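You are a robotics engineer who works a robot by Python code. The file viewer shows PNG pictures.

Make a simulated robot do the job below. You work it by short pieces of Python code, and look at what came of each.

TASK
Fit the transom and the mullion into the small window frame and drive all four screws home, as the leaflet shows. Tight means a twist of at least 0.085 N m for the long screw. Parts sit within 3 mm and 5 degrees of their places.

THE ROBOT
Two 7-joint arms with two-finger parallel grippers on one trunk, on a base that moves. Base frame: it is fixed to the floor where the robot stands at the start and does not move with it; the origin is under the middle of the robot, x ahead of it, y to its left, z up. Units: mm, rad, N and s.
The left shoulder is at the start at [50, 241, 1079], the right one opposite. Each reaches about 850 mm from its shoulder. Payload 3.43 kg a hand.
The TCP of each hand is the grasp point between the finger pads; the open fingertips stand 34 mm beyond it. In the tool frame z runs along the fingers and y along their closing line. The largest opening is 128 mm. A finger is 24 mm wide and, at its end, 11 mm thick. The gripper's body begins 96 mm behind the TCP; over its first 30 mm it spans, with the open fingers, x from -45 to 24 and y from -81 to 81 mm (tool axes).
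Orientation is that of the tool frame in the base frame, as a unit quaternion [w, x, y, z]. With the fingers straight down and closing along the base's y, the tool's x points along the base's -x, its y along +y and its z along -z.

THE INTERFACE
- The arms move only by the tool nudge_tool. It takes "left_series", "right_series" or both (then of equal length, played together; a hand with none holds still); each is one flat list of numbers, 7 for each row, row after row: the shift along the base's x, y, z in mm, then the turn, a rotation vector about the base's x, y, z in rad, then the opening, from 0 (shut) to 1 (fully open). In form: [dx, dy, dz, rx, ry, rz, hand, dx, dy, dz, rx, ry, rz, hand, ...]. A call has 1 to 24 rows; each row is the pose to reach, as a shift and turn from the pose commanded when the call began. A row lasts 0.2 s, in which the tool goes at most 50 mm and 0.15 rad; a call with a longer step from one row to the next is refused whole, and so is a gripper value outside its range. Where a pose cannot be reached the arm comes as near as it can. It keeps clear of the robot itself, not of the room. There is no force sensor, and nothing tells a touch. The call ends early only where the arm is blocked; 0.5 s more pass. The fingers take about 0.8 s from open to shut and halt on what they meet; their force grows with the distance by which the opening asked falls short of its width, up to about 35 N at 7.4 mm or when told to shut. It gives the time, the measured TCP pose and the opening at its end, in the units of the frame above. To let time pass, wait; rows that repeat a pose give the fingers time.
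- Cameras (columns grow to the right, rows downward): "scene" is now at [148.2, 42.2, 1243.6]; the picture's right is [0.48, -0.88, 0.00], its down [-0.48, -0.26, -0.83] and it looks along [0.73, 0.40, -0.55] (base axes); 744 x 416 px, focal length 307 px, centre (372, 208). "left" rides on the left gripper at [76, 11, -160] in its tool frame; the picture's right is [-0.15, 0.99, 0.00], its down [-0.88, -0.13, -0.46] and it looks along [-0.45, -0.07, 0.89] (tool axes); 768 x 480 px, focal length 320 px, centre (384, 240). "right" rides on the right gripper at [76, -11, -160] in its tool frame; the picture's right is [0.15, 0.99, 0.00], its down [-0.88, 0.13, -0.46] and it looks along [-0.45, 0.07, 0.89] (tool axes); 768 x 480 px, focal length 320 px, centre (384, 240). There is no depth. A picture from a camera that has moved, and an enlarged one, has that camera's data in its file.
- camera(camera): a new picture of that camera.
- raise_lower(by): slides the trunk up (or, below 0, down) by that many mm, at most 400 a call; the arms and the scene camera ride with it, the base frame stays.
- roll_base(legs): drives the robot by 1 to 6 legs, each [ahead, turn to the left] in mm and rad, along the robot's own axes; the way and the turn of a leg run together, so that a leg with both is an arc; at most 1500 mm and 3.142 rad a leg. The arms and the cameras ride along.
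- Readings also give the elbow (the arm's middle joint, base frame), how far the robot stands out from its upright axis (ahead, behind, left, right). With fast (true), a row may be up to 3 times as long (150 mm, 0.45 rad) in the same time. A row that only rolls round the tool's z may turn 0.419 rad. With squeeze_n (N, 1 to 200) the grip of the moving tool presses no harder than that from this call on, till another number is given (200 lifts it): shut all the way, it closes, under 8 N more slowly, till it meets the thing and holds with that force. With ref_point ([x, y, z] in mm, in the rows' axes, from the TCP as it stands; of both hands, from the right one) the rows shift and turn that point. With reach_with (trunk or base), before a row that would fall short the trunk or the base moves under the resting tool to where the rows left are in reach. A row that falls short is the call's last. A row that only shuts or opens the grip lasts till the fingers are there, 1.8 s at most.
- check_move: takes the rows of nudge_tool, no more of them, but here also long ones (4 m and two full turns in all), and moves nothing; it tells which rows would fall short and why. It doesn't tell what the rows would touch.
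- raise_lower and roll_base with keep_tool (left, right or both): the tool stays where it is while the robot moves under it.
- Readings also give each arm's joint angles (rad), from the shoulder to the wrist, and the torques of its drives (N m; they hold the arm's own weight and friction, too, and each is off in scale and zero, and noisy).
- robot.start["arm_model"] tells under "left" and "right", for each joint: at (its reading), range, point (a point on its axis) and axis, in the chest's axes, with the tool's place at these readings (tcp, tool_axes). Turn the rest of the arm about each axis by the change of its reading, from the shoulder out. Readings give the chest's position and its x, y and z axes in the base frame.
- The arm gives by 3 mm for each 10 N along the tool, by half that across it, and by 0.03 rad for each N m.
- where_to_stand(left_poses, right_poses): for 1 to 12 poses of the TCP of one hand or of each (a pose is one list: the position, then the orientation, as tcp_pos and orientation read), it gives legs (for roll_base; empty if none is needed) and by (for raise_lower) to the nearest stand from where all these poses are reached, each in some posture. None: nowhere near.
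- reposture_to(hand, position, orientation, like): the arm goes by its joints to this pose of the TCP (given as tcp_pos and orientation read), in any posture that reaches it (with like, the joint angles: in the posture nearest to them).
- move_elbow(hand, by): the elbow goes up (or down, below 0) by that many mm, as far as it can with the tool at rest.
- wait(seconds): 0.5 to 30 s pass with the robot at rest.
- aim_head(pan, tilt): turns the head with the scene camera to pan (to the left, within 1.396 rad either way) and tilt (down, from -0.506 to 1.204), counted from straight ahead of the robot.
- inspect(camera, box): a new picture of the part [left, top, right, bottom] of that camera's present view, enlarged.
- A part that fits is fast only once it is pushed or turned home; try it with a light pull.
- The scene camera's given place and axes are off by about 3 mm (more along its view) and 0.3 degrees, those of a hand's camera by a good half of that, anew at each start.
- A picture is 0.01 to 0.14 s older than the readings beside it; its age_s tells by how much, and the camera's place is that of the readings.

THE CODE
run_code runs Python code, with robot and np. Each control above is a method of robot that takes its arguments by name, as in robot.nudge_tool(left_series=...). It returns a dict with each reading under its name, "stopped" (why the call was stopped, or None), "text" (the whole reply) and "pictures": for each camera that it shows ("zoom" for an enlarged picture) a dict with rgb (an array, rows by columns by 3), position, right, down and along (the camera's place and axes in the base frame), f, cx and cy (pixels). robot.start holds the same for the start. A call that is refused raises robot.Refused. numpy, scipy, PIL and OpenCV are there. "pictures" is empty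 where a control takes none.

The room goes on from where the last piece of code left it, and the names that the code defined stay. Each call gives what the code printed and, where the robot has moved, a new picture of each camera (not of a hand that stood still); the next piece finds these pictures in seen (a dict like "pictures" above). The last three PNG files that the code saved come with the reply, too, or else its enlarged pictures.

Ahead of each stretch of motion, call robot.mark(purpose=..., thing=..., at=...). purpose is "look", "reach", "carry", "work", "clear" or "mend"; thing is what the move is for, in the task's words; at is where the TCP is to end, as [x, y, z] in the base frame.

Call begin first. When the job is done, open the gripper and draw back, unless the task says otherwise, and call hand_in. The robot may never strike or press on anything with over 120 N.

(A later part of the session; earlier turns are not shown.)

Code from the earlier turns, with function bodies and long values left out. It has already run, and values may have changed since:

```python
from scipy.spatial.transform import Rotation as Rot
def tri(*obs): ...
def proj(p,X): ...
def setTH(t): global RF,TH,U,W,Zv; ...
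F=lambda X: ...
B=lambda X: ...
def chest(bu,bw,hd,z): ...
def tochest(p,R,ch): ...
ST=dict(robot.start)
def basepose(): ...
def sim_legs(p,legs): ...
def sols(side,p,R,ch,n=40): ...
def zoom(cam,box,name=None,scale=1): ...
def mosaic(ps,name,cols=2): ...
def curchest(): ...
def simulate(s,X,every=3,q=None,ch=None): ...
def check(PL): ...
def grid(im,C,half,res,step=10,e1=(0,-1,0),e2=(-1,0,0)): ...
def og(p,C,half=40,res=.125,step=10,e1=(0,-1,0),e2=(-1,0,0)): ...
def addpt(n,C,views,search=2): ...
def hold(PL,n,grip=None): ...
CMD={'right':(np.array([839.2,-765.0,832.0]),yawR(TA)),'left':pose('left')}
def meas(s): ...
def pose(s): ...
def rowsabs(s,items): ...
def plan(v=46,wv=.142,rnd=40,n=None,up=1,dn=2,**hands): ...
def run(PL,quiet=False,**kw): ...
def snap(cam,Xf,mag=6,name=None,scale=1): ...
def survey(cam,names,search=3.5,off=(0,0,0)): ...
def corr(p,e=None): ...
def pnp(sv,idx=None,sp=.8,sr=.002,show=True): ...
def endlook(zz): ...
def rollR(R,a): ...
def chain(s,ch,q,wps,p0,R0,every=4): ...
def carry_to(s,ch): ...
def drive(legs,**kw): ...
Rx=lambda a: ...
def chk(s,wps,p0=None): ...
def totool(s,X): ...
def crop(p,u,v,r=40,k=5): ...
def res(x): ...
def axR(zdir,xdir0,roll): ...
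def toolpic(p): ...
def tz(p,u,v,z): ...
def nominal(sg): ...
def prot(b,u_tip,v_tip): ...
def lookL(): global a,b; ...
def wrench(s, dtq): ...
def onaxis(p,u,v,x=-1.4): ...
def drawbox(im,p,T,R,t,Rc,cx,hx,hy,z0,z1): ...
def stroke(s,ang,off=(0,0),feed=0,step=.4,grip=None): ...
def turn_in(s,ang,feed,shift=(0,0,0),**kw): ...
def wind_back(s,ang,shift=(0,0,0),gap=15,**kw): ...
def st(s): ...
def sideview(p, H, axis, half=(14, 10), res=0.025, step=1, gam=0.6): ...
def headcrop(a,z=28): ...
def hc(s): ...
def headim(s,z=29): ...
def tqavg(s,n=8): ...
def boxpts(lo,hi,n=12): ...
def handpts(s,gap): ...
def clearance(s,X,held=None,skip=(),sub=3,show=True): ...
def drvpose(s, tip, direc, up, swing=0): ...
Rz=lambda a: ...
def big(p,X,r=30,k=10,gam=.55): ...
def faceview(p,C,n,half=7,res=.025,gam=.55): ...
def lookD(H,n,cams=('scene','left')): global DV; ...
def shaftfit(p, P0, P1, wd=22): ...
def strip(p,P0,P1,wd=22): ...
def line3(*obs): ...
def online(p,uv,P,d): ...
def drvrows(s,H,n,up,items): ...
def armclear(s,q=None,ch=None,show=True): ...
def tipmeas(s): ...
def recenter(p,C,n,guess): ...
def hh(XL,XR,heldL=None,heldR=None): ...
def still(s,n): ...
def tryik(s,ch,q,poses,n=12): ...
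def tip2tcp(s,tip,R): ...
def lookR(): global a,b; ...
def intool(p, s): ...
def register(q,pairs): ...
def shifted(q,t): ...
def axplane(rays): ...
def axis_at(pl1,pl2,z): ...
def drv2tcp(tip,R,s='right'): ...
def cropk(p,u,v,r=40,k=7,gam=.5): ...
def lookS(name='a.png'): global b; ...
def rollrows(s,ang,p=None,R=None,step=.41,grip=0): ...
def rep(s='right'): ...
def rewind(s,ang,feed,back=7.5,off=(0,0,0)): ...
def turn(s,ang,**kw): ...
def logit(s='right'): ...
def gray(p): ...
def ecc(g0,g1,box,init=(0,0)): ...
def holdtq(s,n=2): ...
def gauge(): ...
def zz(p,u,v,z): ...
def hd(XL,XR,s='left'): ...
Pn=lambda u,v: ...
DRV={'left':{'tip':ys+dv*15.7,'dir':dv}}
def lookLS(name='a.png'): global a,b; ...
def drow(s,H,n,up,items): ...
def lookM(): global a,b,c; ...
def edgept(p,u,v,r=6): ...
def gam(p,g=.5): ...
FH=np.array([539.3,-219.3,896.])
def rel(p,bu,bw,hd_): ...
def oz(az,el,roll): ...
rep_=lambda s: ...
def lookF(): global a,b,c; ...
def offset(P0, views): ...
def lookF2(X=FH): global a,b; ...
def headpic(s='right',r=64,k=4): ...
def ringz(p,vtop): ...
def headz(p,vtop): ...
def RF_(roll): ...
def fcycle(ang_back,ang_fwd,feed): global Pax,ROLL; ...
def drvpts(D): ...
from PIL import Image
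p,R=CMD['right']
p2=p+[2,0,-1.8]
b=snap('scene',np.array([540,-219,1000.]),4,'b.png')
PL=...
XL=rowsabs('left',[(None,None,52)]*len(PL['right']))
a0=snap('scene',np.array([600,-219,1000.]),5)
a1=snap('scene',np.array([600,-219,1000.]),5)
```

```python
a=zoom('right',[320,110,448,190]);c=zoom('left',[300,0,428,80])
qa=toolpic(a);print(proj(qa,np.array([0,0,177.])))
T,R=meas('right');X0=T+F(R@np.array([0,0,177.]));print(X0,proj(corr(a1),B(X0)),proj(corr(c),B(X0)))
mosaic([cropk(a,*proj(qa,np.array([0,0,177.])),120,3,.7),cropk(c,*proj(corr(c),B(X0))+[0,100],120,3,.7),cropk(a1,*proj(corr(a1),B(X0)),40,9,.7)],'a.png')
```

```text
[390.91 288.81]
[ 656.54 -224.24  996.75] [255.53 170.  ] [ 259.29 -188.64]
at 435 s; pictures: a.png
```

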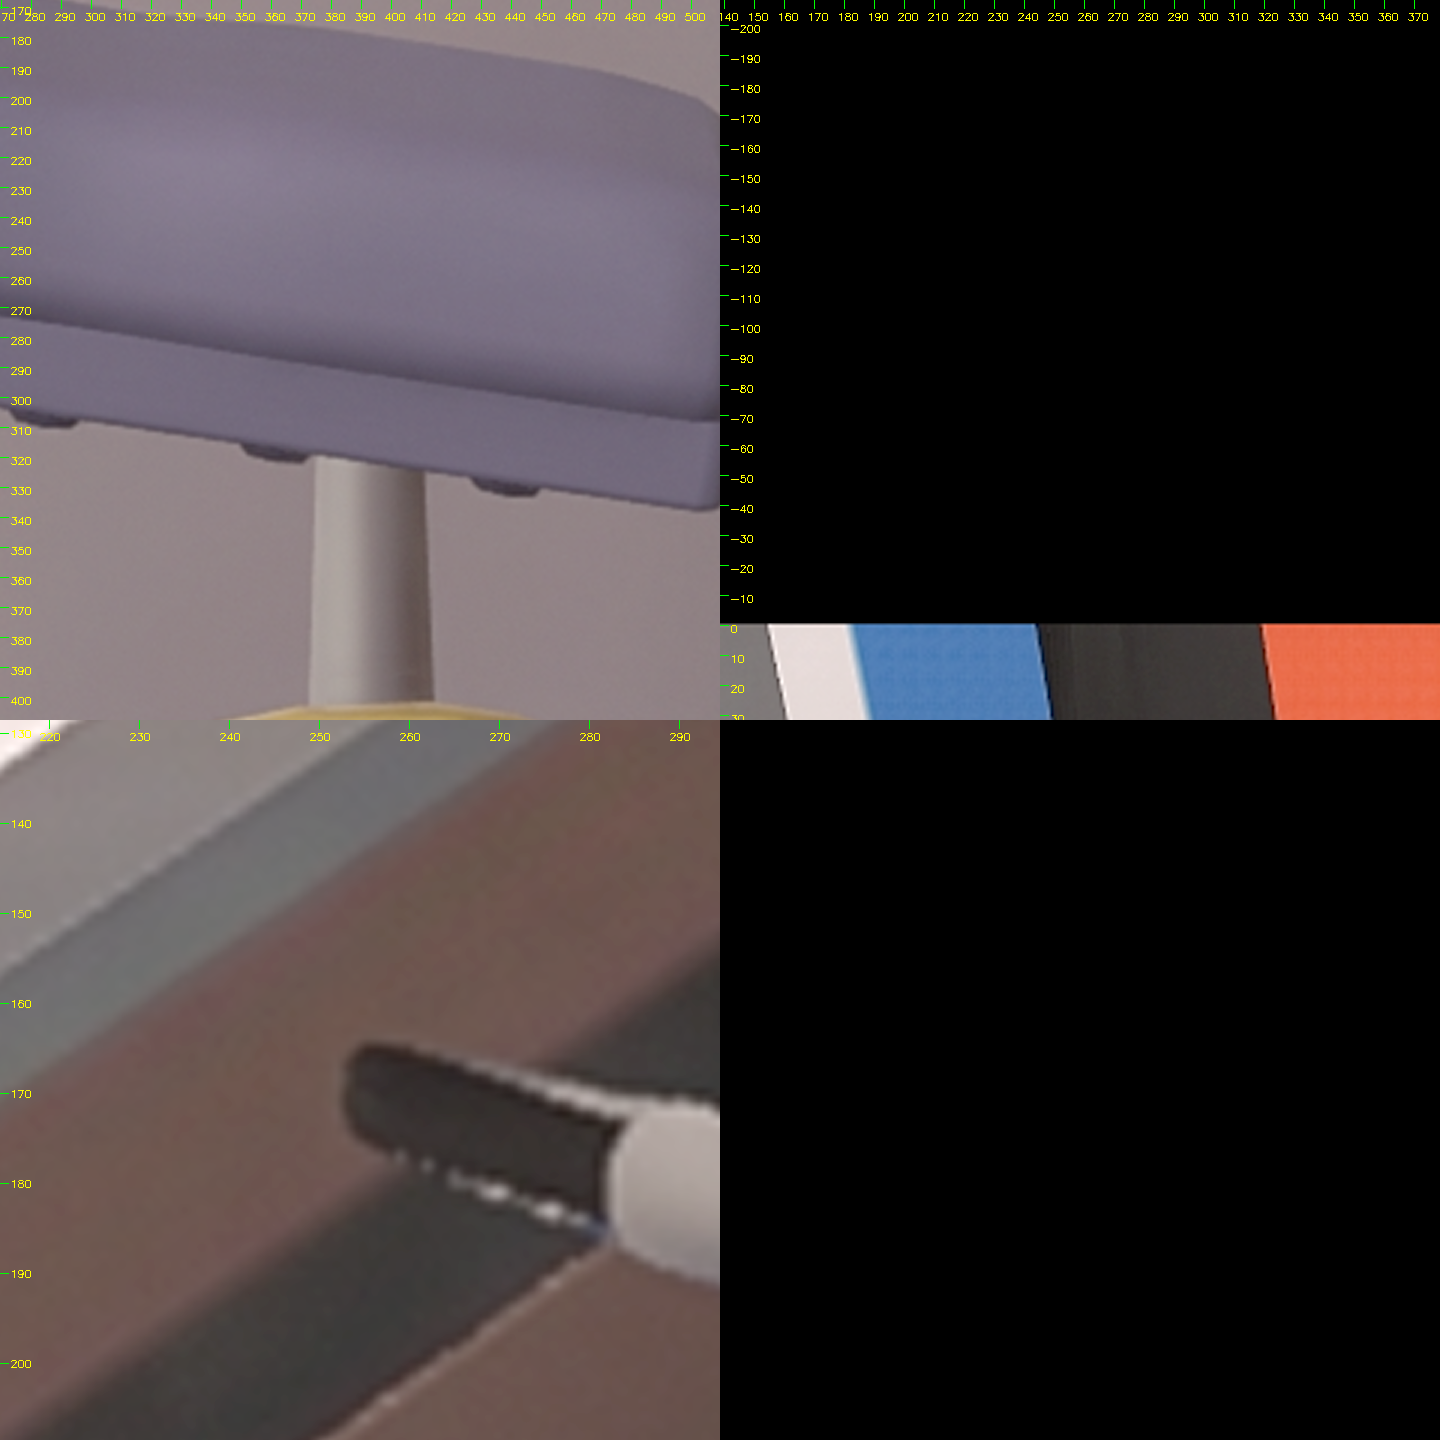

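```python
DRV.pop('left',None)
robot.mark(purpose='carry',thing='screwdriver to the front screw',at=B(PL['right'][-1,:3]).tolist())
r=run(PL,quiet=True);rep('right')
def lookFD(name='a.png',mag=6):
    global a,b
    a=zoom('right',[320,110,448,190]);b=snap('scene',FH+[-12,0,0],6)
    mosaic([cropk(a,*proj(toolpic(a),np.array([0,0,180.])),90,4,.6),cropk(b,*proj(corr(b),B(FH+[-12,0,0])),45,8,.7)],name)
lookFD()
```

```text
t 437.9 q [0.661, 0.29, -0.944, 1.337, -0.885, 0.812, -1.574] tq [12.97, -0.68, 5.11, 4.35, 0.91, 0.11, -0.15] m-c [-1.9 -1.2  0.5] tip [ 517.1 -219.4  894. ] elb [-92.   4. 911.] gap 32.8
at 438 s; pictures: scene, right, a.png
```

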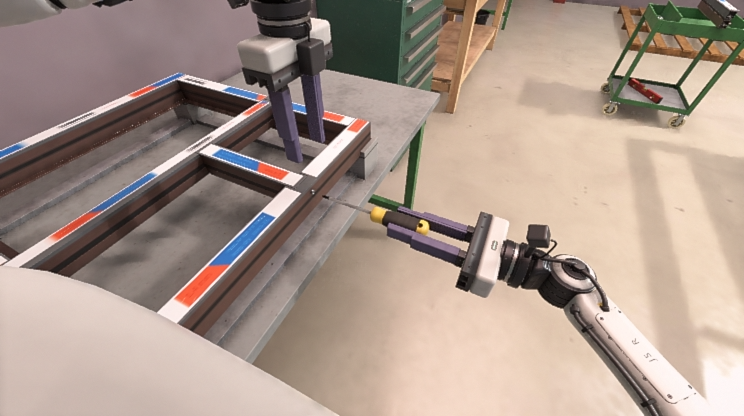

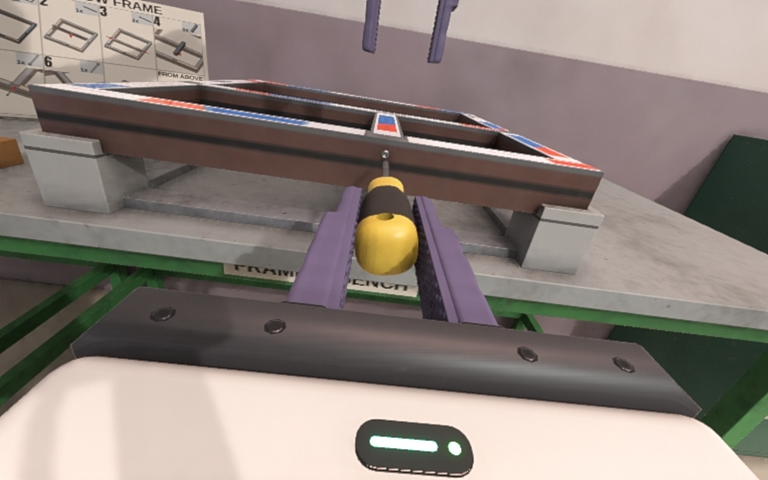

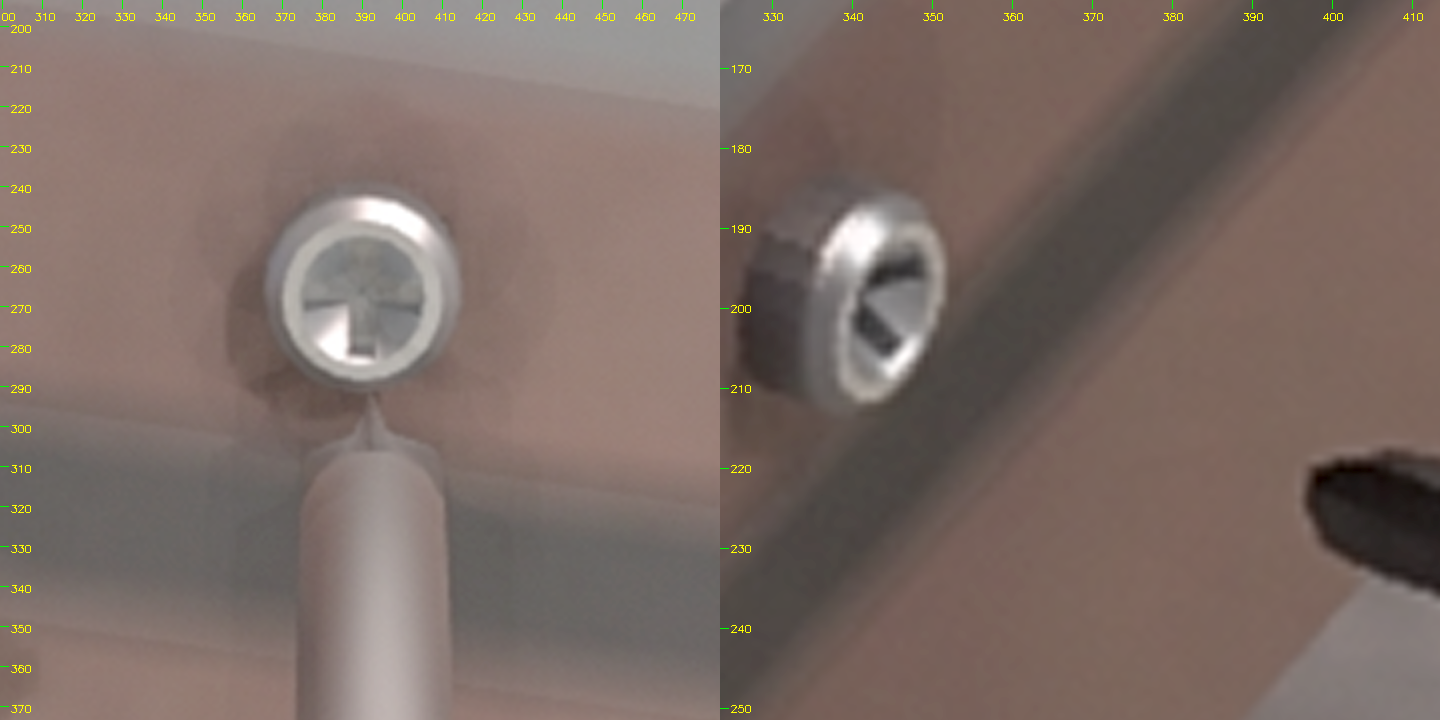

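```python
qa=toolpic(a)
for X in ([0,0,177],[0,0,161.4],[3.1,0,161.4],[0,0,77],[12,0,70]): print(X,proj(qa,np.array(X,float)))
P0=tipmeas('right')
d=offset(P0,[(a,(392.5,301),(390.3,268.5),.3),(b,(399,225),(344.8,200.3),.2)])
print('head',tri((corr(a),390.3,268.5),(corr(b),344.8,200.3)))
Image.fromarray(cropk(a,392,360,120,4,.6)).save('a.png')
```

```text
[0, 0, 177] [390.91 288.81]
[0, 0, 161.4] [391.19 309.99]
[3.1, 0, 161.4] [393.95 291.61]
[0, 0, 77] [393.25 465.9 ]
[12, 0, 70] [408.1 390.2]
offset [19.69  0.03  1.92] res [ 2.1 -1.5 -0.4  1.7] sd [0.31 0.25 0.28]
head (array([576.69, -60.62, 894.33]), array([0.69, 0.69]))
at 438 s; pictures: a.png
```

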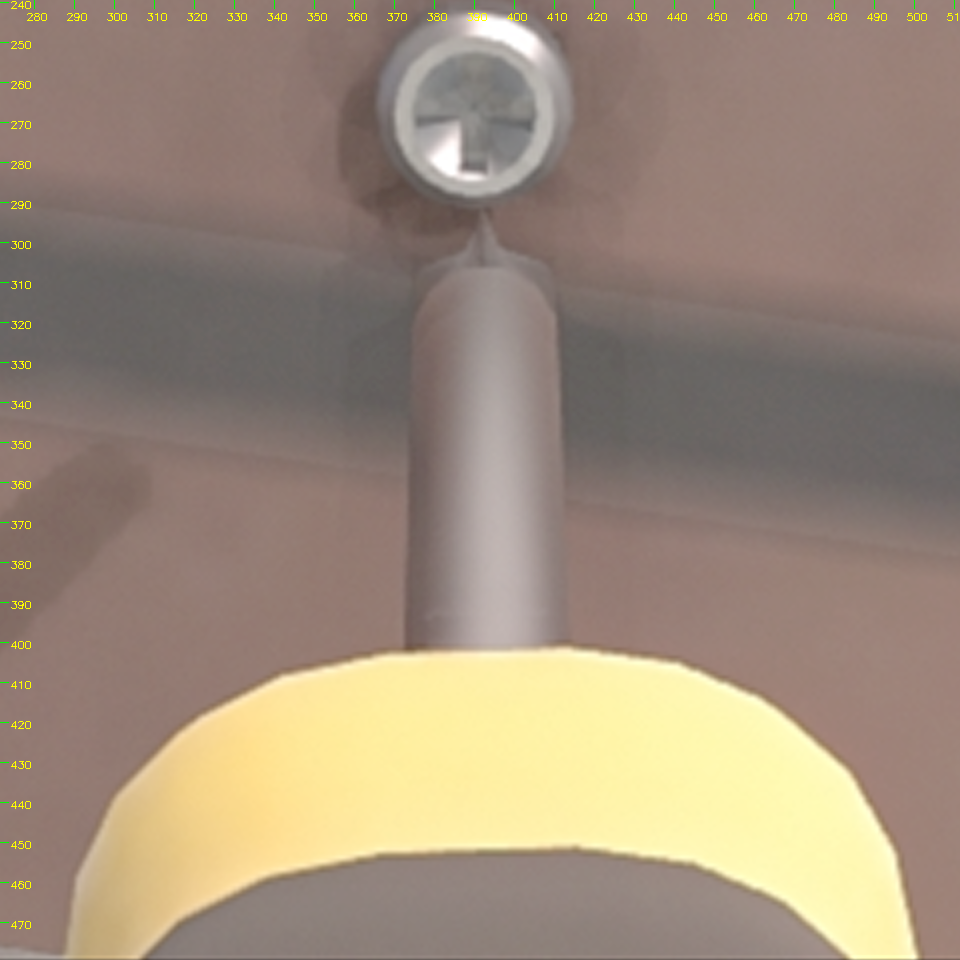

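```python
DRV['right']={'tip':np.array([-1.5,0.5,177.]),'dir':np.array([0,0,1.])}
p,R=CMD['right'];p2=p+[16.5,0.2,2.1]
robot.mark(purpose='work',thing='front screw',at=B(p2+[9,0,0]).tolist())
r=run({'right':rowsabs('right',[(p+[10,.2,2.1],R,0),(p2,R,0)])},quiet=True);rep('right');lookFD()
```

```text
t 438.6 q [0.672, 0.255, -0.962, 1.323, -0.901, 0.785, -1.562] tq [13.51, -0.89, 5.46, 4.87, 0.85, 0.04, -0.12] m-c [-0.4  0.9  0.4] tip [ 535.1 -218.1  894.6] elb [-85.  -1. 911.] gap 32.8
at 439 s; pictures: scene, right, a.png
```

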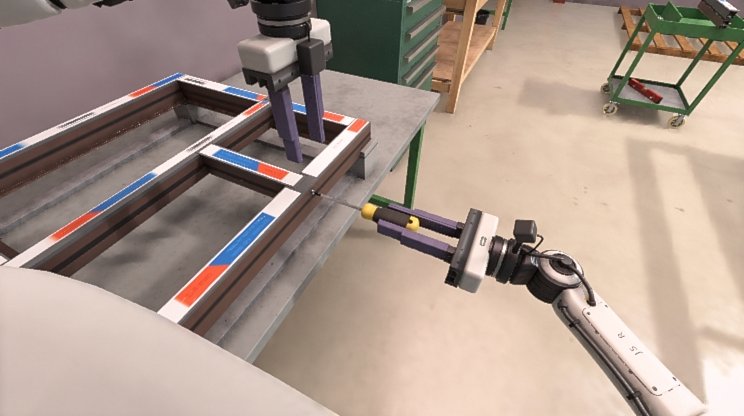

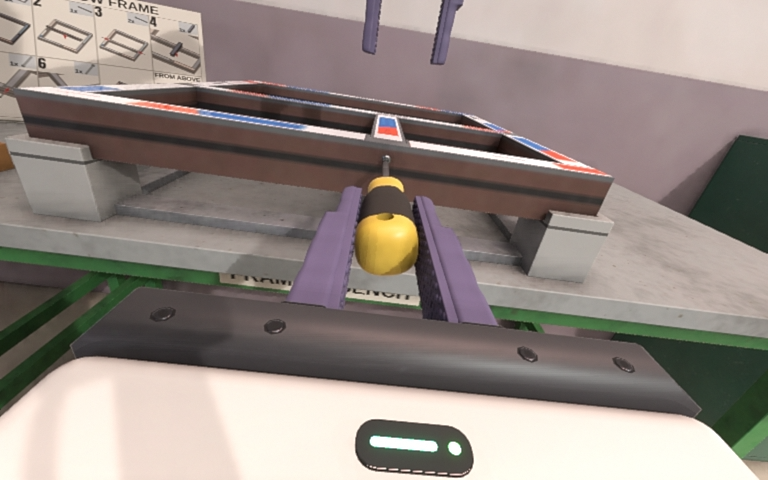

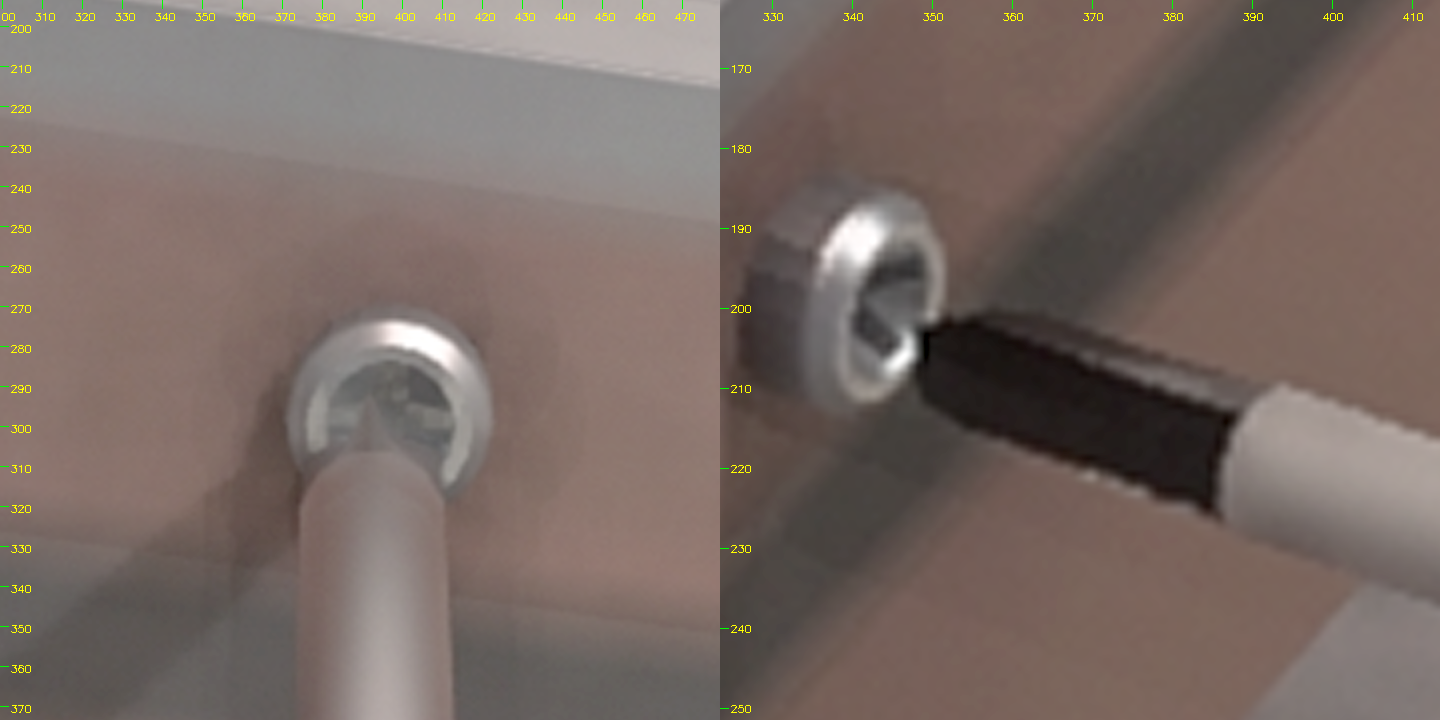

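```python
d=offset(tipmeas('right'),[(a,(392.5,303),(397,301),.3),(b,(350.5,206),(344.8,200.3),.2)])
p,R=CMD['right'];o=np.array([0,d[1],d[2]])
r=run({'right':rowsabs('right',[(p+o+[d[0]+1,0,0],R,0),(p+o+[d[0]+6.2,0,0],R,0)])},quiet=True);rep('right');lookFD();print(holdtq('right',2))
```

```text
offset [ 2.88 -1.11  0.07] res [ 1.1 -0.8 -0.2  0.9] sd [0.31 0.24 0.28]
t 439.4 q [0.684, 0.237, -0.965, 1.302, -0.904, 0.789, -1.56] tq [13.68, -3.15, 4.54, 5.55, 0.93, -0.52, -0.11] m-c [-5.  -0.   0.9] tip [ 539.6 -218.6  894.5] elb [-79.  -0. 912.] gap 32.8
[-0.11, -0.16]
at 440 s; pictures: scene, right, a.png
```

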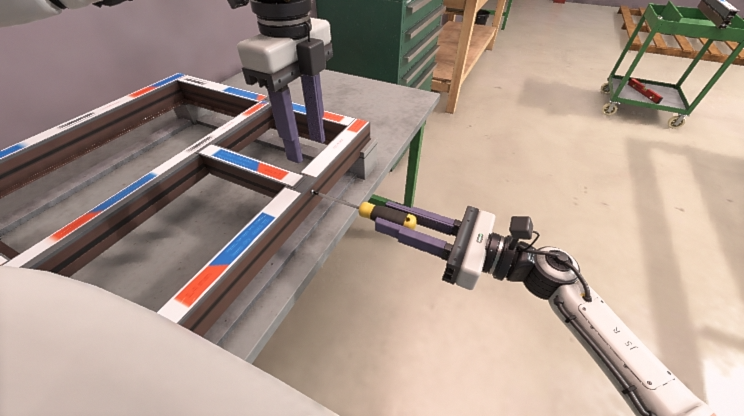

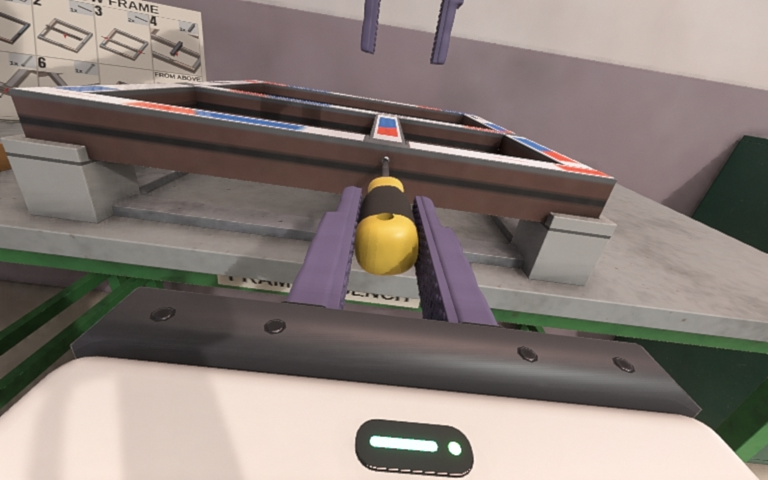

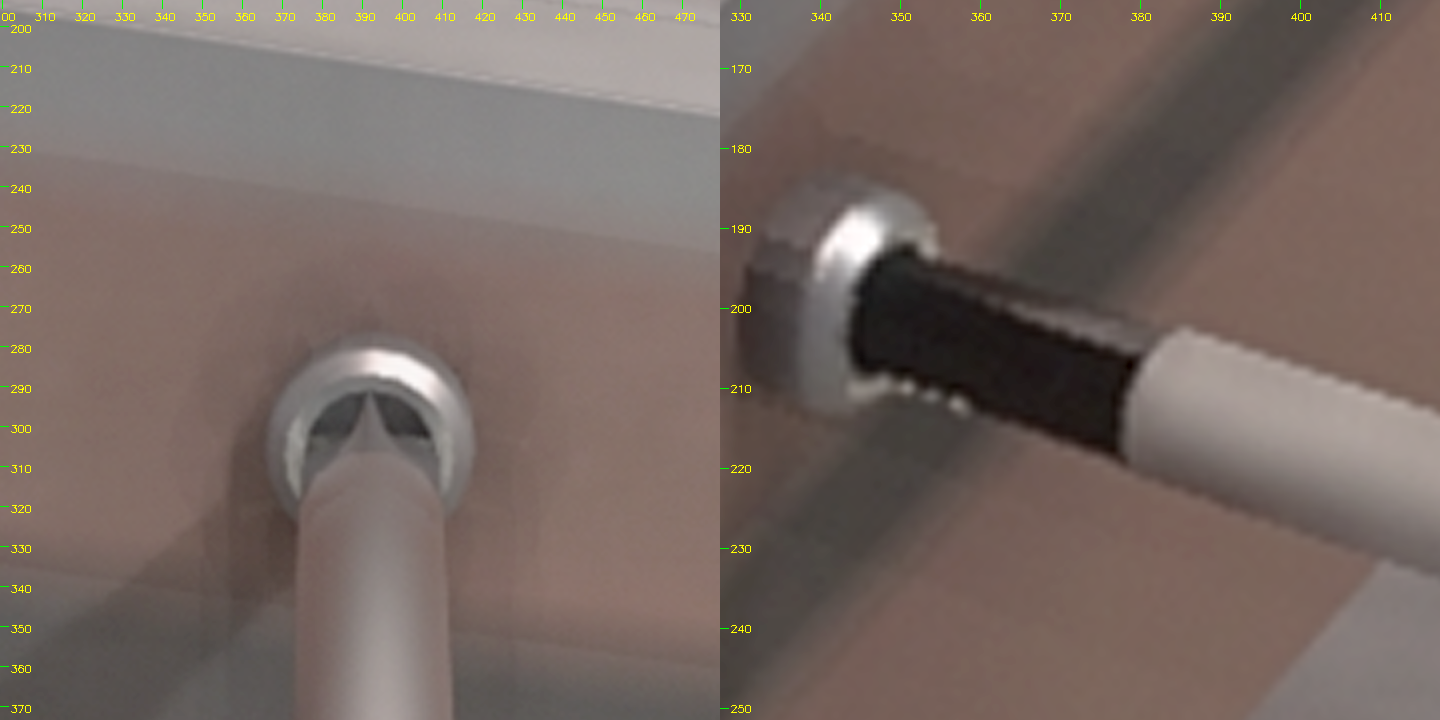

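```python
TIP=CMD['right'][0]+F(CMD['right'][1]@DRV['right']['tip']);ROLL=0.;tot=0;LOG=[];print(TIP)
def dturn(ang,feed=0,step=.3):
    global ROLL,TIP,tot
    n=int(np.ceil(abs(ang)/step));it=[]
    for k in range(1,n+1):
        R=RF_(ROLL+ang*k/n);it.append((drv2tcp(TIP+[feed*k/n,0,0],R),R,0))
    run({'right':rowsabs('right',it)},quiet=True);ROLL+=ang;tot+=ang;TIP=TIP+[feed,0,0];rep('right');logit()
dturn(.3);lookFD();print(holdtq('right',2))
```

```text
[ 544.58 -220.51  894.17]
t 441.0 q [0.712, 0.257, -1.012, 1.309, -0.85, 0.759, -1.293] tq [13.92, -2.97, 4.68, 5.4, 0.9, -0.75, 0.05] m-c [-4.3  0.1  1.3] tip [ 540.3 -219.1  894.7] elb [-82.  -6. 916.] gap 32.8
(0.3, 0.05, np.float64(-9.6), -4.3, 32.8)
[-0.03, 0.01]
at 442 s; pictures: scene, right, a.png
```

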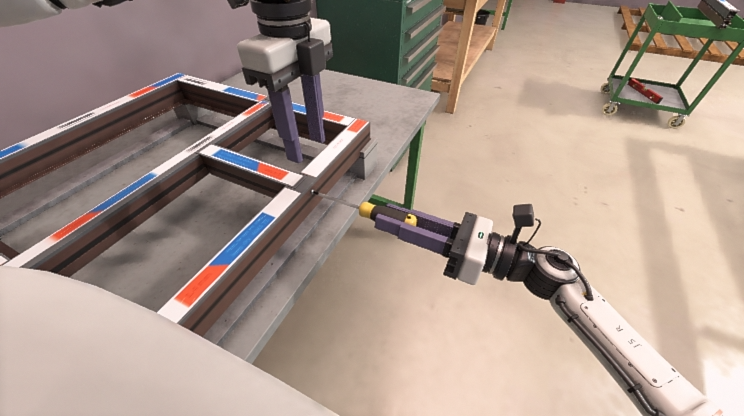

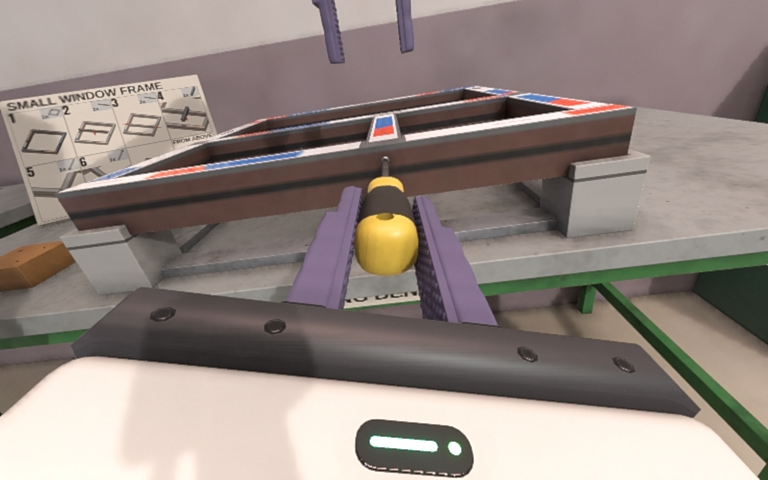

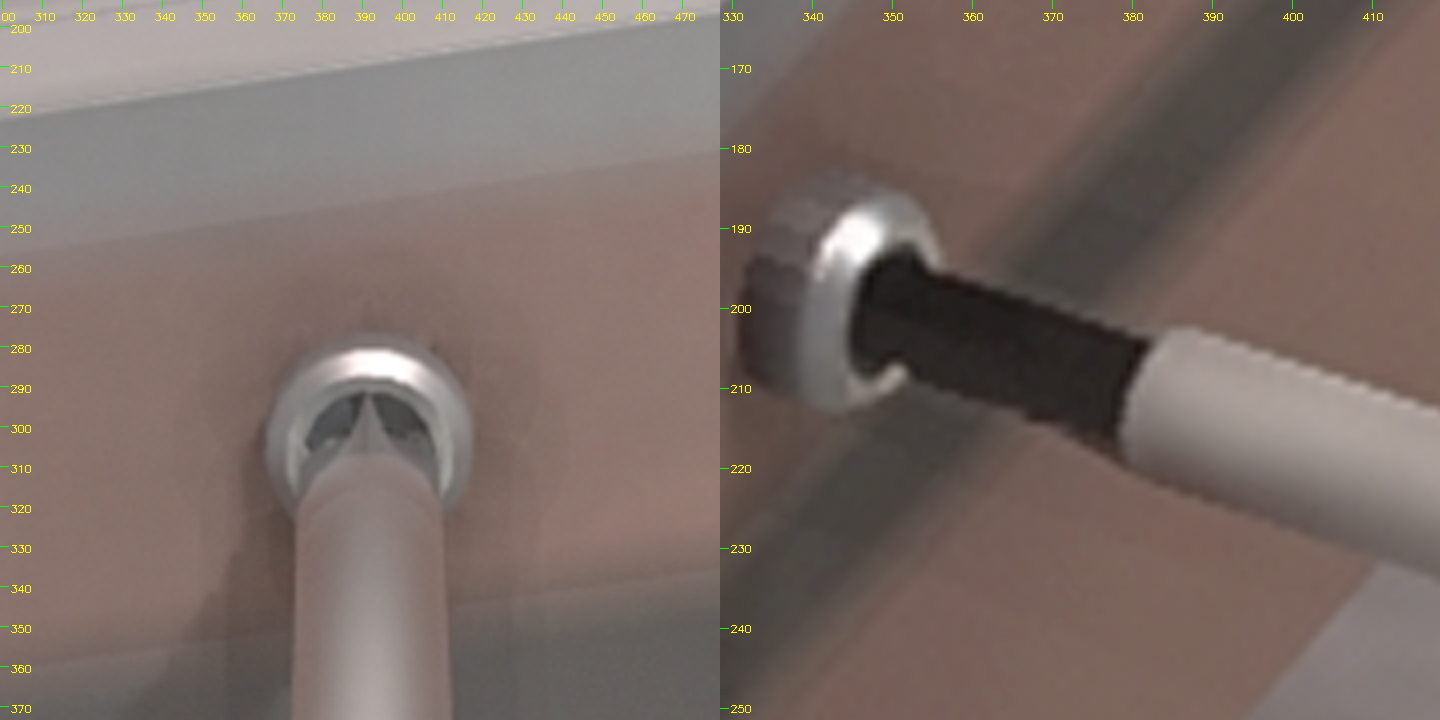

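```python
ims=[]
def smallpic():
    lookFD('c.png');return np.hstack([cropk(a,392,302,40,5,.6),cropk(b,*proj(corr(b),B(FH+[-8,0,0])),25,8,.7)])
for i in range(2):
    dturn(.35,.08,step=.2);ims.append(smallpic());h_=holdtq('right',3);print('held',h_)
    if np.mean(h_)>.06: break
Image.fromarray(np.vstack(ims)).save('a.png')
```

```text
t 442.8 q [0.742, 0.272, -1.068, 1.302, -0.77, 0.735, -0.986] tq [14.08, -2.84, 4.86, 4.91, 0.97, -0.2, 0.05] m-c [-5.2 -0.2  0.8] tip [ 539.4 -219.6  894.6] elb [-86. -13. 924.] gap 32.8
(0.65, 0.05, np.float64(-8.4), -5.2, 32.8)
held [0.02, 0.05, 0.03]
t 445.2 q [0.775, 0.29, -1.126, 1.302, -0.686, 0.709, -0.684] tq [14.3, -3.27, 5.08, 4.71, 0.93, -0.3, 0.12] m-c [-4.9  1.9  1. ] tip [ 539.8 -218.   894.9] elb [-91. -18. 931.] gap 32.8
(1.0, 0.12, np.float64(-6.7), -4.9, 32.8)
held [0.07, 0.07, 0.04]
at 447 s; pictures: scene, right, c.png, a.png
```

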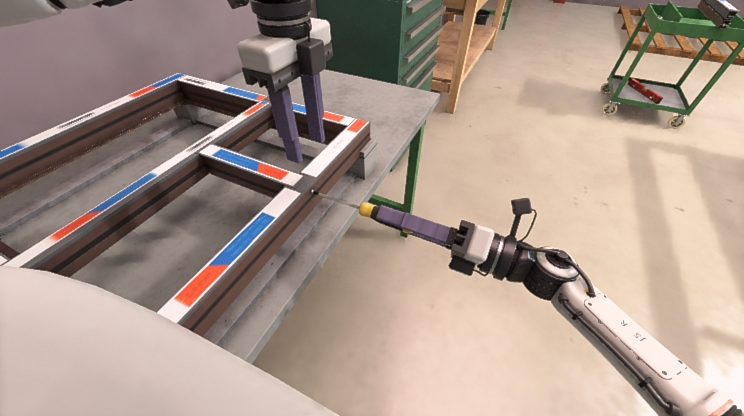

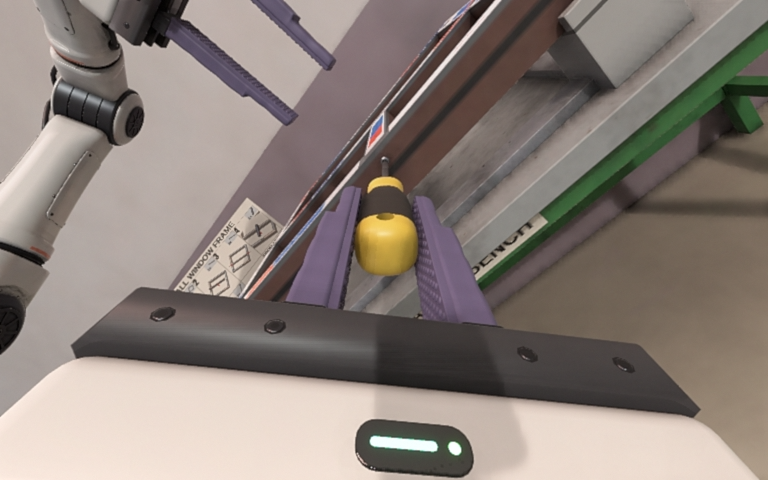

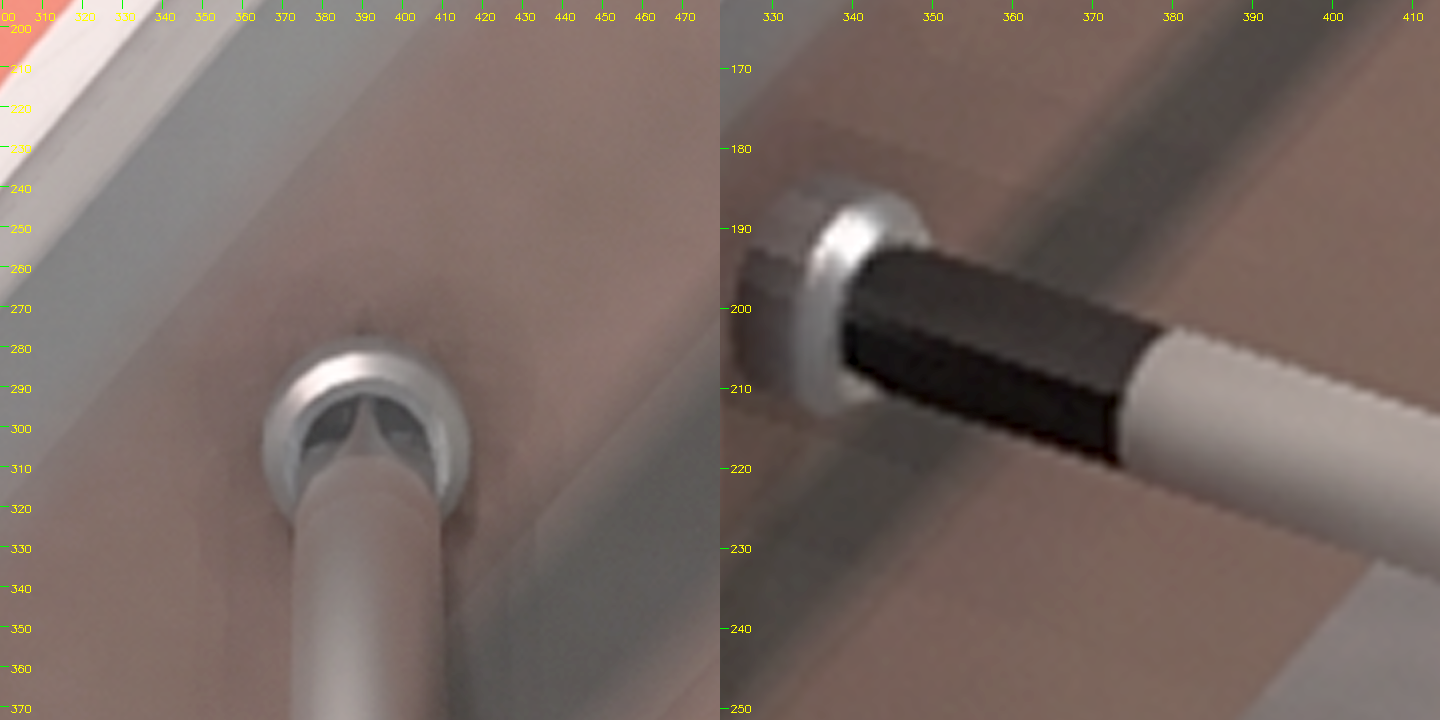

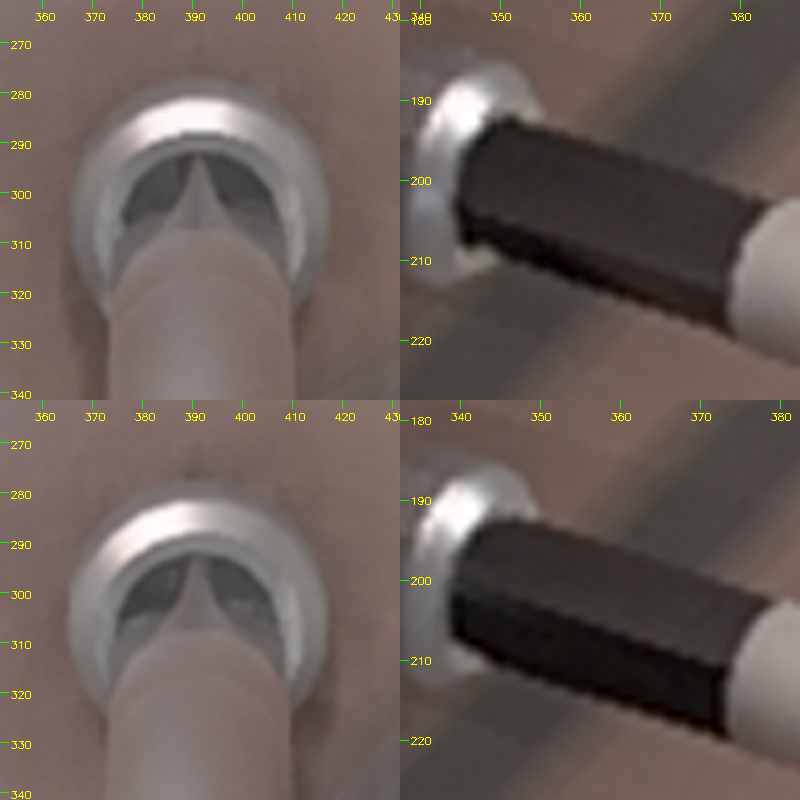

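```python
AM=robot.start['arm_model']['left']
AM=robot.start['arm_model']
S1=np.array([590.1,359.9,839.4])
def pickpose(az,el=0,hx=-10,hz=23):
    R=oz(az,el,0);return S1-F(R@np.array([hx+2,0,hz])),R   # head top at tool x=hx+2
lo_,hi_=np.array(AM['left']['range']).T
def cchk(s,p,R,ch):
    # the same chest-relative pose, asked of check_move at the present stand
    pc,Rc=tochest(B(p),R,ch);c0=curchest();return F(c0[0]+c0[1]@pc),c0[1]@Rc
for base in [(220,250,-1.0),(220,250,-.7),(220,250,-.4),(220,250,0),(170,360,-.7),(150,400,-.5)]:
    ch=chest(*base,1141)
    for az in(-110,-90,-70,-50,-30,-10):
        p,R=pickpose(az);so=sols('left',B(p),R,ch,14)
        so=[(q,e) for q,e in so if abs(q[6])<1.6 and abs(q[4])<2]
        if so:
            q,e=max(so,key=lambda t:np.minimum(t[0]-lo_,hi_-t[0]).min());pc=tochest(B(p-F(R[:,2]*236)),R,ch)[0]
            print(base,az,'wrist',pc.round(0),q.round(2),'marg',np.minimum(q-lo_,hi_-q).min().round(2),'elb',e.round(0))
```

```text
(220, 250, -1.0) -50 wrist [-149.  338. -294.] [ 2.2   1.93  1.98  1.98 -1.96 -1.97 -0.75] marg 0.04 elb [ 635.  574. 1060.]
(220, 250, -1.0) -30 wrist [-123.  252. -294.] [-1.02  0.97 -0.99  2.09 -1.88 -1.98 -0.9 ] marg 0.03 elb [ 574.  602. 1033.]
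(220, 250, -1.0) -10 wrist [ -68.  180. -294.] [-1.03  0.68 -0.83  2.16 -1.84 -1.96 -1.06] marg 0.05 elb [492. 612. 999.]
(220, 250, -0.7) -90 wrist [  45.  521. -294.] [-0.55  0.01  1.08  1.82 -1.1   1.89 -1.6 ] marg 0.12 elb [308. 517. 872.]
(220, 250, -0.7) -70 wrist [ -12.  452. -294.] [-0.41 -0.34  1.37  1.99 -1.23  1.89 -1.57] marg 0.06 elb [270. 412. 866.]
(220, 250, -0.7) -50 wrist [ -43.  367. -294.] [ 2.7   1.72  1.72  2.12 -1.91 -1.67 -0.74] marg 0.27 elb [ 590.  651. 1080.]
(220, 250, -0.7) -30 wrist [ -43.  277. -294.] [-0.42  1.19 -1.45  2.21 -1.76 -1.84 -1.01] marg 0.17 elb [ 555.  650. 1018.]
(220, 250, -0.7) -10 wrist [ -12.  193. -294.] [-0.47  0.9  -1.27  2.23 -1.69 -1.96 -1.25] marg 0.04 elb [494. 637. 954.]
(220, 250, -0.4) -90 wrist [ 197.  484. -294.] [-0.41  0.21  0.65  1.81  1.98 -1.73  1.59] marg 0.28 elb [295. 565. 859.]
(220, 250, -0.4) -70 wrist [ 122.  435. -294.] [-0.48 -0.14  0.85  2.02  1.83 -1.64  1.59] marg 0.26 elb [229. 476. 860.]
(220, 250, -0.4) -50 wrist [  67.  363. -294.] [-0.72 -0.35  0.74  2.18  1.87 -1.28  1.43] marg 0.05 elb [155. 437. 908.]
(220, 250, -0.4) -30 wrist [  41.  277. -294.] [ 2.85  1.93  1.86  2.26 -1.7  -1.39 -1.03] marg 0.12 elb [ 442.  726. 1017.]
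(220, 250, -0.4) -10 wrist [  46.  187. -294.] [-0.78  0.65 -0.7   2.25 -1.81 -1.19 -1.27] marg 0.26 elb [275. 682. 949.]
(220, 250, 0) -90 wrist [ 370.  369. -294.] [ 0.07  0.04  0.37  1.6  -1.52  1.94 -1.45] marg 0.07 elb [310. 510. 834.]
(220, 250, 0) -70 wrist [ 282.  353. -294.] [-0.11 -0.22  0.57  1.89 -1.67  1.83 -1.46] marg 0.18 elb [253. 434. 836.]
(220, 250, 0) -50 wrist [ 204.  308. -294.] [-0.53  0.01  0.23  2.1  -1.45  1.06 -1.56] marg 0.41 elb [129. 500. 864.]
(220, 250, 0) -30 wrist [ 146.  239. -294.] [ 0.73  1.02 -2.04  2.21 -1.44 -1.18 -1.05] marg 0.3 elb [ 381.  746. 1003.]
(220, 250, 0) -10 wrist [ 115.  155. -294.] [ 0.75  0.67 -2.16  2.2  -1.18 -1.77 -1.29] marg 0.24 elb [435. 670. 948.]
(170, 360, -0.7) -90 wrist [ 155.  469. -294.] [-0.18 -0.16  1.05  1.91 -1.46  1.91 -1.46] marg 0.09 elb [308. 516. 835.]
(170, 360, -0.7) -70 wrist [  97.  400. -294.] [ 0.86  1.5  -2.3   2.11 -1.91 -1.21 -0.49] marg 0.27 elb [ 577.  735. 1107.]
(170, 360, -0.7) -50 wrist [  66.  315. -294.] [ 0.31  1.32 -1.85  2.23 -1.61 -1.47 -0.89] marg 0.28 elb [ 572.  723. 1050.]
(170, 360, -0.7) -30 wrist [  66.  225. -294.] [-0.45  0.97 -1.    2.27 -1.58 -1.43 -1.23] marg 0.25 elb [467. 747. 965.]
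(170, 360, -0.7) -10 wrist [  97.  141. -294.] [ 2.75  2.54  2.17  2.19 -1.58 -1.61 -1.49] marg 0.03 elb [400. 695. 893.]
(150, 400, -0.5) -110 wrist [ 367.  432. -294.] [ 0.03  0.32  0.28  1.51 -1.27  1.7  -1.51] marg 0.31 elb [384. 663. 849.]
(150, 400, -0.5) -70 wrist [ 211.  347. -294.] [-0.52  0.16  0.26  2.05  1.83 -0.88  1.57] marg 0.46 elb [217. 699. 866.]
(150, 400, -0.5) -50 wrist [ 164.  270. -294.] [-0.5   0.87 -0.52  2.18 -1.74 -0.52 -0.97] marg 0.33 elb [346. 830. 950.]
(150, 400, -0.5) -30 wrist [ 147.  182. -294.] [ 0.52  0.86 -1.8   2.19 -1.21 -1.59 -1.28] marg 0.32 elb [507. 734. 951.]
(150, 400, -0.5) -10 wrist [ 160.   93. -294.] [ 0.49  0.56 -1.71  2.07 -1.11 -1.98 -1.45] marg 0.03 elb [491. 657. 899.]
at 447 s; pictures: none, as the robot has not moved
```

```python
def pickpose(az,el=4,hx=-6.5,hz=23):
    R=oz(az,el,0);return S1-F(R@np.array([hx,0,hz])),R
bp=basepose();qL=np.array(ST['left_joint angles'])
for leg in [(-150,1.57),(-200,1.3),(-250,1.2),(-250,1.4),(-300,1.0),(-300,1.2)]:
    base=sim_legs(bp,[leg])[-1];ch=chest(*base,1141)
    for az in(-95,-80,-65):
        p,R=pickpose(az)
        p0,R0=CMD['left'];pc,Rc=tochest(B(p0),R0,curchest());pn,Rn=F(ch[0]+ch[1]@pc),ch[1]@Rc
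        o=tryik('left',ch,qL,[(pn,Rn),(p+[0,0,140]-F(R[:,2])*30,R),(p,R)],20)
        print(leg,base.round(2),az,'chest',tochest(B(p),R,ch)[0].round(0),o[-1],o[0][1])
```

```text
(-150, 1.57) [122.82 345.54   0.  ] -95 chest [ 469.   35. -294.] ([1.53, 0.55, -2.54, 1.74, 1.25, 0.86, 2.97], np.float64(0.384), [440.0, 741.0, 1114.0]) 0.0
(-150, 1.57) [122.82 345.54   0.  ] -80 chest [ 464.   34. -294.] ([1.12, 0.79, -1.85, 1.54, -2.77, -0.69, 0.67], np.float64(0.0), [377.0, 795.0, 1035.0]) 0.0
(-150, 1.57) [122.82 345.54   0.  ] -65 chest [ 458.   33. -294.] ([0.67, 0.87, -1.35, 1.78, -2.83, -0.32, 0.55], np.float64(0.0), [308.0, 812.0, 976.0]) 0.0
(-200, 1.3) [105.32 398.15  -0.27] -95 chest [ 474.  112. -294.] ([0.68, 0.89, -1.16, 1.45, -0.27, 0.88, -2.0], np.float64(0.0), [409.0, 803.0, 983.0]) 0.0
(-200, 1.3) [105.32 398.15  -0.27] -80 chest [ 468.  111. -294.] ([0.85, 1.03, -1.57, 1.71, -2.69, -0.55, 0.52], np.float64(0.0), [412.0, 830.0, 1025.0]) 0.0
(-200, 1.3) [105.32 398.15  -0.27] -65 chest [ 463.  107. -294.] ([0.18, 0.93, -0.84, 1.92, -2.83, -0.19, 0.43], np.float64(0.0), [327.0, 837.0, 950.0]) 0.0
(-250, 1.2) [ 84.93 443.98  -0.37] -95 chest [ 496.  124. -294.] ([1.41, 0.82, -2.31, 1.45, -2.38, -0.95, 0.48], np.float64(0.0), [498.0, 776.0, 1092.0]) 0.0
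(-250, 1.2) [ 84.93 443.98  -0.37] -80 chest [ 490.  121. -294.] ([0.67, 1.02, -1.32, 1.71, -2.77, -0.46, 0.57], np.float64(0.0), [416.0, 847.0, 1003.0]) 0.0
(-250, 1.2) [ 84.93 443.98  -0.37] -65 chest [ 486.  118. -294.] ([0.11, 0.85, -0.72, 1.9, -2.83, -0.11, 0.39], np.float64(0.0), [335.0, 848.0, 930.0]) 0.0
(-250, 1.4) [ 69.63 425.7   -0.17] -95 chest [ 522.   43. -294.] ([1.34, 0.55, -2.19, 1.15, -2.55, -1.03, 0.71], np.float64(0.0), [442.0, 758.0, 1068.0]) 0.0
(-250, 1.4) [ 69.63 425.7   -0.17] -80 chest [ 517.   42. -294.] ([1.0, 0.77, -1.64, 1.48, -2.79, -0.57, 0.7], np.float64(0.0), [387.0, 822.0, 1012.0]) 0.0
(-250, 1.4) [ 69.63 425.7   -0.17] -65 chest [ 511.   39. -294.] ([0.56, 0.77, -1.15, 1.71, -2.83, -0.19, 0.52], np.float64(0.0), [321.0, 835.0, 947.0]) 0.0
(-300, 1.0) [ 79.56 502.22  -0.57] -95 chest [ 497.  173. -294.] ([1.05, 1.07, -1.8, 1.57, -2.6, -0.73, 0.54], np.float64(0.0), [511.0, 825.0, 1055.0]) 0.0
(-300, 1.0) [ 79.56 502.22  -0.57] -80 chest [ 492.  170. -294.] ([0.24, 1.03, -0.84, 1.8, -2.83, -0.33, 0.54], np.float64(0.0), [435.0, 869.0, 978.0]) 0.0
(-300, 1.0) [ 79.56 502.22  -0.57] -65 chest [ 488.  166. -294.] ([-0.15, 0.73, -0.41, 1.97, -2.83, -0.01, 0.27], np.float64(0.0), [344.0, 858.0, 905.0]) 0.0
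(-300, 1.2) [ 58.15 482.68  -0.37] -95 chest [ 535.   97. -294.] ([1.16, 0.78, -1.86, 1.3, -2.74, -0.84, 0.75], np.float64(0.0), [462.0, 806.0, 1043.0]) 0.0
(-300, 1.2) [ 58.15 482.68  -0.37] -80 chest [ 529.   95. -294.] ([0.76, 0.89, -1.36, 1.59, -2.81, -0.43, 0.64], np.float64(0.0), [411.0, 851.0, 992.0]) 0.0
(-300, 1.2) [ 58.15 482.68  -0.37] -65 chest [ 525.   91. -294.] ([0.28, 0.76, -0.82, 1.79, -2.83, -0.07, 0.41], np.float64(0.0), [337.0, 852.0, 919.0]) 0.0
at 447 s; pictures: none, as the robot has not moved
```

```python
LEG=(-250,1.2);baseP=sim_legs(bp,[LEG])[-1];chP=chest(*baseP,1141);chF=chest(320,-440,0,1141)
RH_=np.array([840,-219.3,896.])
def Rins(sw,lean=4): # hand upright, camera on the far side, wrist leaning away from the transom, swung about the screw's axis (clockwise seen from behind = +)
    R0=oz(180,90-lean,180);return RF@Rot.from_rotvec([-sw,0,0]).as_matrix()@RF.T@R0
print((RF.T@Rins(0)).round(2),(RF.T@Rins(.5)).round(2))
for az in(-95,-80,-65,-50,-35):
    p,R=pickpose(az);pu=p+[0,0,140]-F(R[:,2])*30
    P1=cchk('left',pu,R,chP);P2=cchk('left',p,R,chP);P3=cchk('left',RH_+[75,0,130],Rins(0),chF)
    mid=(CMD['left'][0]*.5+P1[0]*.5,cchk('left',pu,oz(az,55,50),chP)[1])
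    print('az',az);chk('left',[mid,P1,P2,P1,P3])
    print(tryik('left',curchest(),qL,[CMD['left'],mid,P1,P2,P1,P3],20)[2:])
```

```text
[[ 1.   -0.   -0.07]
 [ 0.   -1.    0.  ]
 [-0.07 -0.   -1.  ]] [[ 1.   -0.   -0.07]
 [-0.03 -0.88 -0.48]
 [-0.06  0.48 -0.88]]
az -95
left hand would fall short: row 1, 2, 3, 4, 5 (row 1: joint 3, 7 at its end (1 is at the shoulder); short by 43.0 mm and 1.326 rad; another posture of the arm reaches the last pose; with reach_with the robot looks for a place from which the rows are in reach)
[([0.78, 1.14, -1.01, 1.76, 2.83, -0.75, 1.48], np.float64(0.0), [736.0, 95.0, 1046.0]), ([0.59, 0.88, -1.04, 1.45, 2.82, -0.82, 1.18], np.float64(0.0), [689.0, 76.0, 972.0]), ([0.78, 1.14, -1.01, 1.76, 2.83, -0.75, 1.48], np.float64(0.0), [736.0, 95.0, 1046.0]), ([1.8, 0.04, -2.54, 0.06, 2.56, -1.87, 2.97], np.float64(0.221), [462.0, -104.0, 1195.0])]
az -80
left hand would fall short: row 1, 2, 3, 4, 5 (row 1: joint 3, 7 at its end (1 is at the shoulder); short by 49.0 mm and 1.606 rad; another posture of the arm reaches the last pose; with reach_with the robot looks for a place from which the rows are in reach)
[([0.48, 1.23, -0.79, 2.06, 2.83, -0.32, 1.45], np.float64(0.0), [748.0, 137.0, 1045.0]), ([0.29, 0.89, -0.79, 1.71, 2.77, -0.46, 1.16], np.float64(0.0), [693.0, 130.0, 949.0]), ([0.48, 1.23, -0.79, 2.06, 2.83, -0.32, 1.45], np.float64(0.0), [748.0, 137.0, 1045.0]), ([1.8, 0.04, -2.54, 0.06, 2.56, -1.87, 2.97], np.float64(0.221), [462.0, -104.0, 1195.0])]
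az -65
left hand would fall short: row 1, 2, 3, 4, 5 (row 1: joint 3, 7 at its end (1 is at the shoulder); short by 55.0 mm and 1.885 rad; another posture of the arm reaches the last pose; with reach_with the robot looks for a place from which the rows are in reach)
[([-0.04, 0.91, -0.25, 2.3, 1.07, -0.31, 2.97], np.float64(0.0), [703.0, 190.0, 947.0]), ([0.26, 0.94, -0.93, 1.9, 1.07, 0.2, 2.86], np.float64(0.0), [702.0, 140.0, 956.0]), ([-0.04, 0.9, -0.23, 2.3, 1.09, -0.33, 2.95], np.float64(0.0), [700.0, 192.0, 944.0]), ([1.64, -0.37, 1.18, 0.74, -1.33, -1.98, 2.79], np.float64(0.023), [367.0, -93.0, 1170.0])]
az -50
every row is in reach
[([-0.15, 0.53, -0.23, 2.46, -2.83, 0.6, 0.21], np.float64(0.0), [614.0, 224.0, 872.0]), ([-0.2, 0.45, -0.38, 2.02, -2.83, 0.14, 0.02], np.float64(0.0), [587.0, 242.0, 860.0]), ([-0.16, 0.49, -0.21, 2.46, -2.78, 0.62, 0.13], np.float64(0.0), [602.0, 228.0, 866.0]), ([1.63, 0.34, -1.17, 0.83, -1.8, 1.98, 0.46], np.float64(0.0), [548.0, -95.0, 1165.0])]
az -35
left hand would fall short: row 2, 3, 4, 5 (row 2: joint 4 at its end (1 is at the shoulder); short by 59.0 mm and 0.873 rad; another posture of the arm reaches the last pose; with reach_with the robot looks for a place from which the rows are in reach)
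[([-0.39, -0.37, -0.16, 2.48, -2.83, 0.73, -0.66], np.float64(0.029), [345.0, 292.0, 867.0]), ([-0.39, -0.14, -0.17, 2.05, -2.62, 0.24, -0.72], np.float64(0.0), [413.0, 299.0, 850.0]), ([-0.39, -0.37, -0.16, 2.48, -2.83, 0.73, -0.66], np.float64(0.029), [345.0, 292.0, 867.0]), ([1.63, 0.34, -1.17, 0.83, -1.8, 1.98, 0.46], np.float64(0.0), [548.0, -95.0, 1165.0])]
at 447 s; pictures: scene
```

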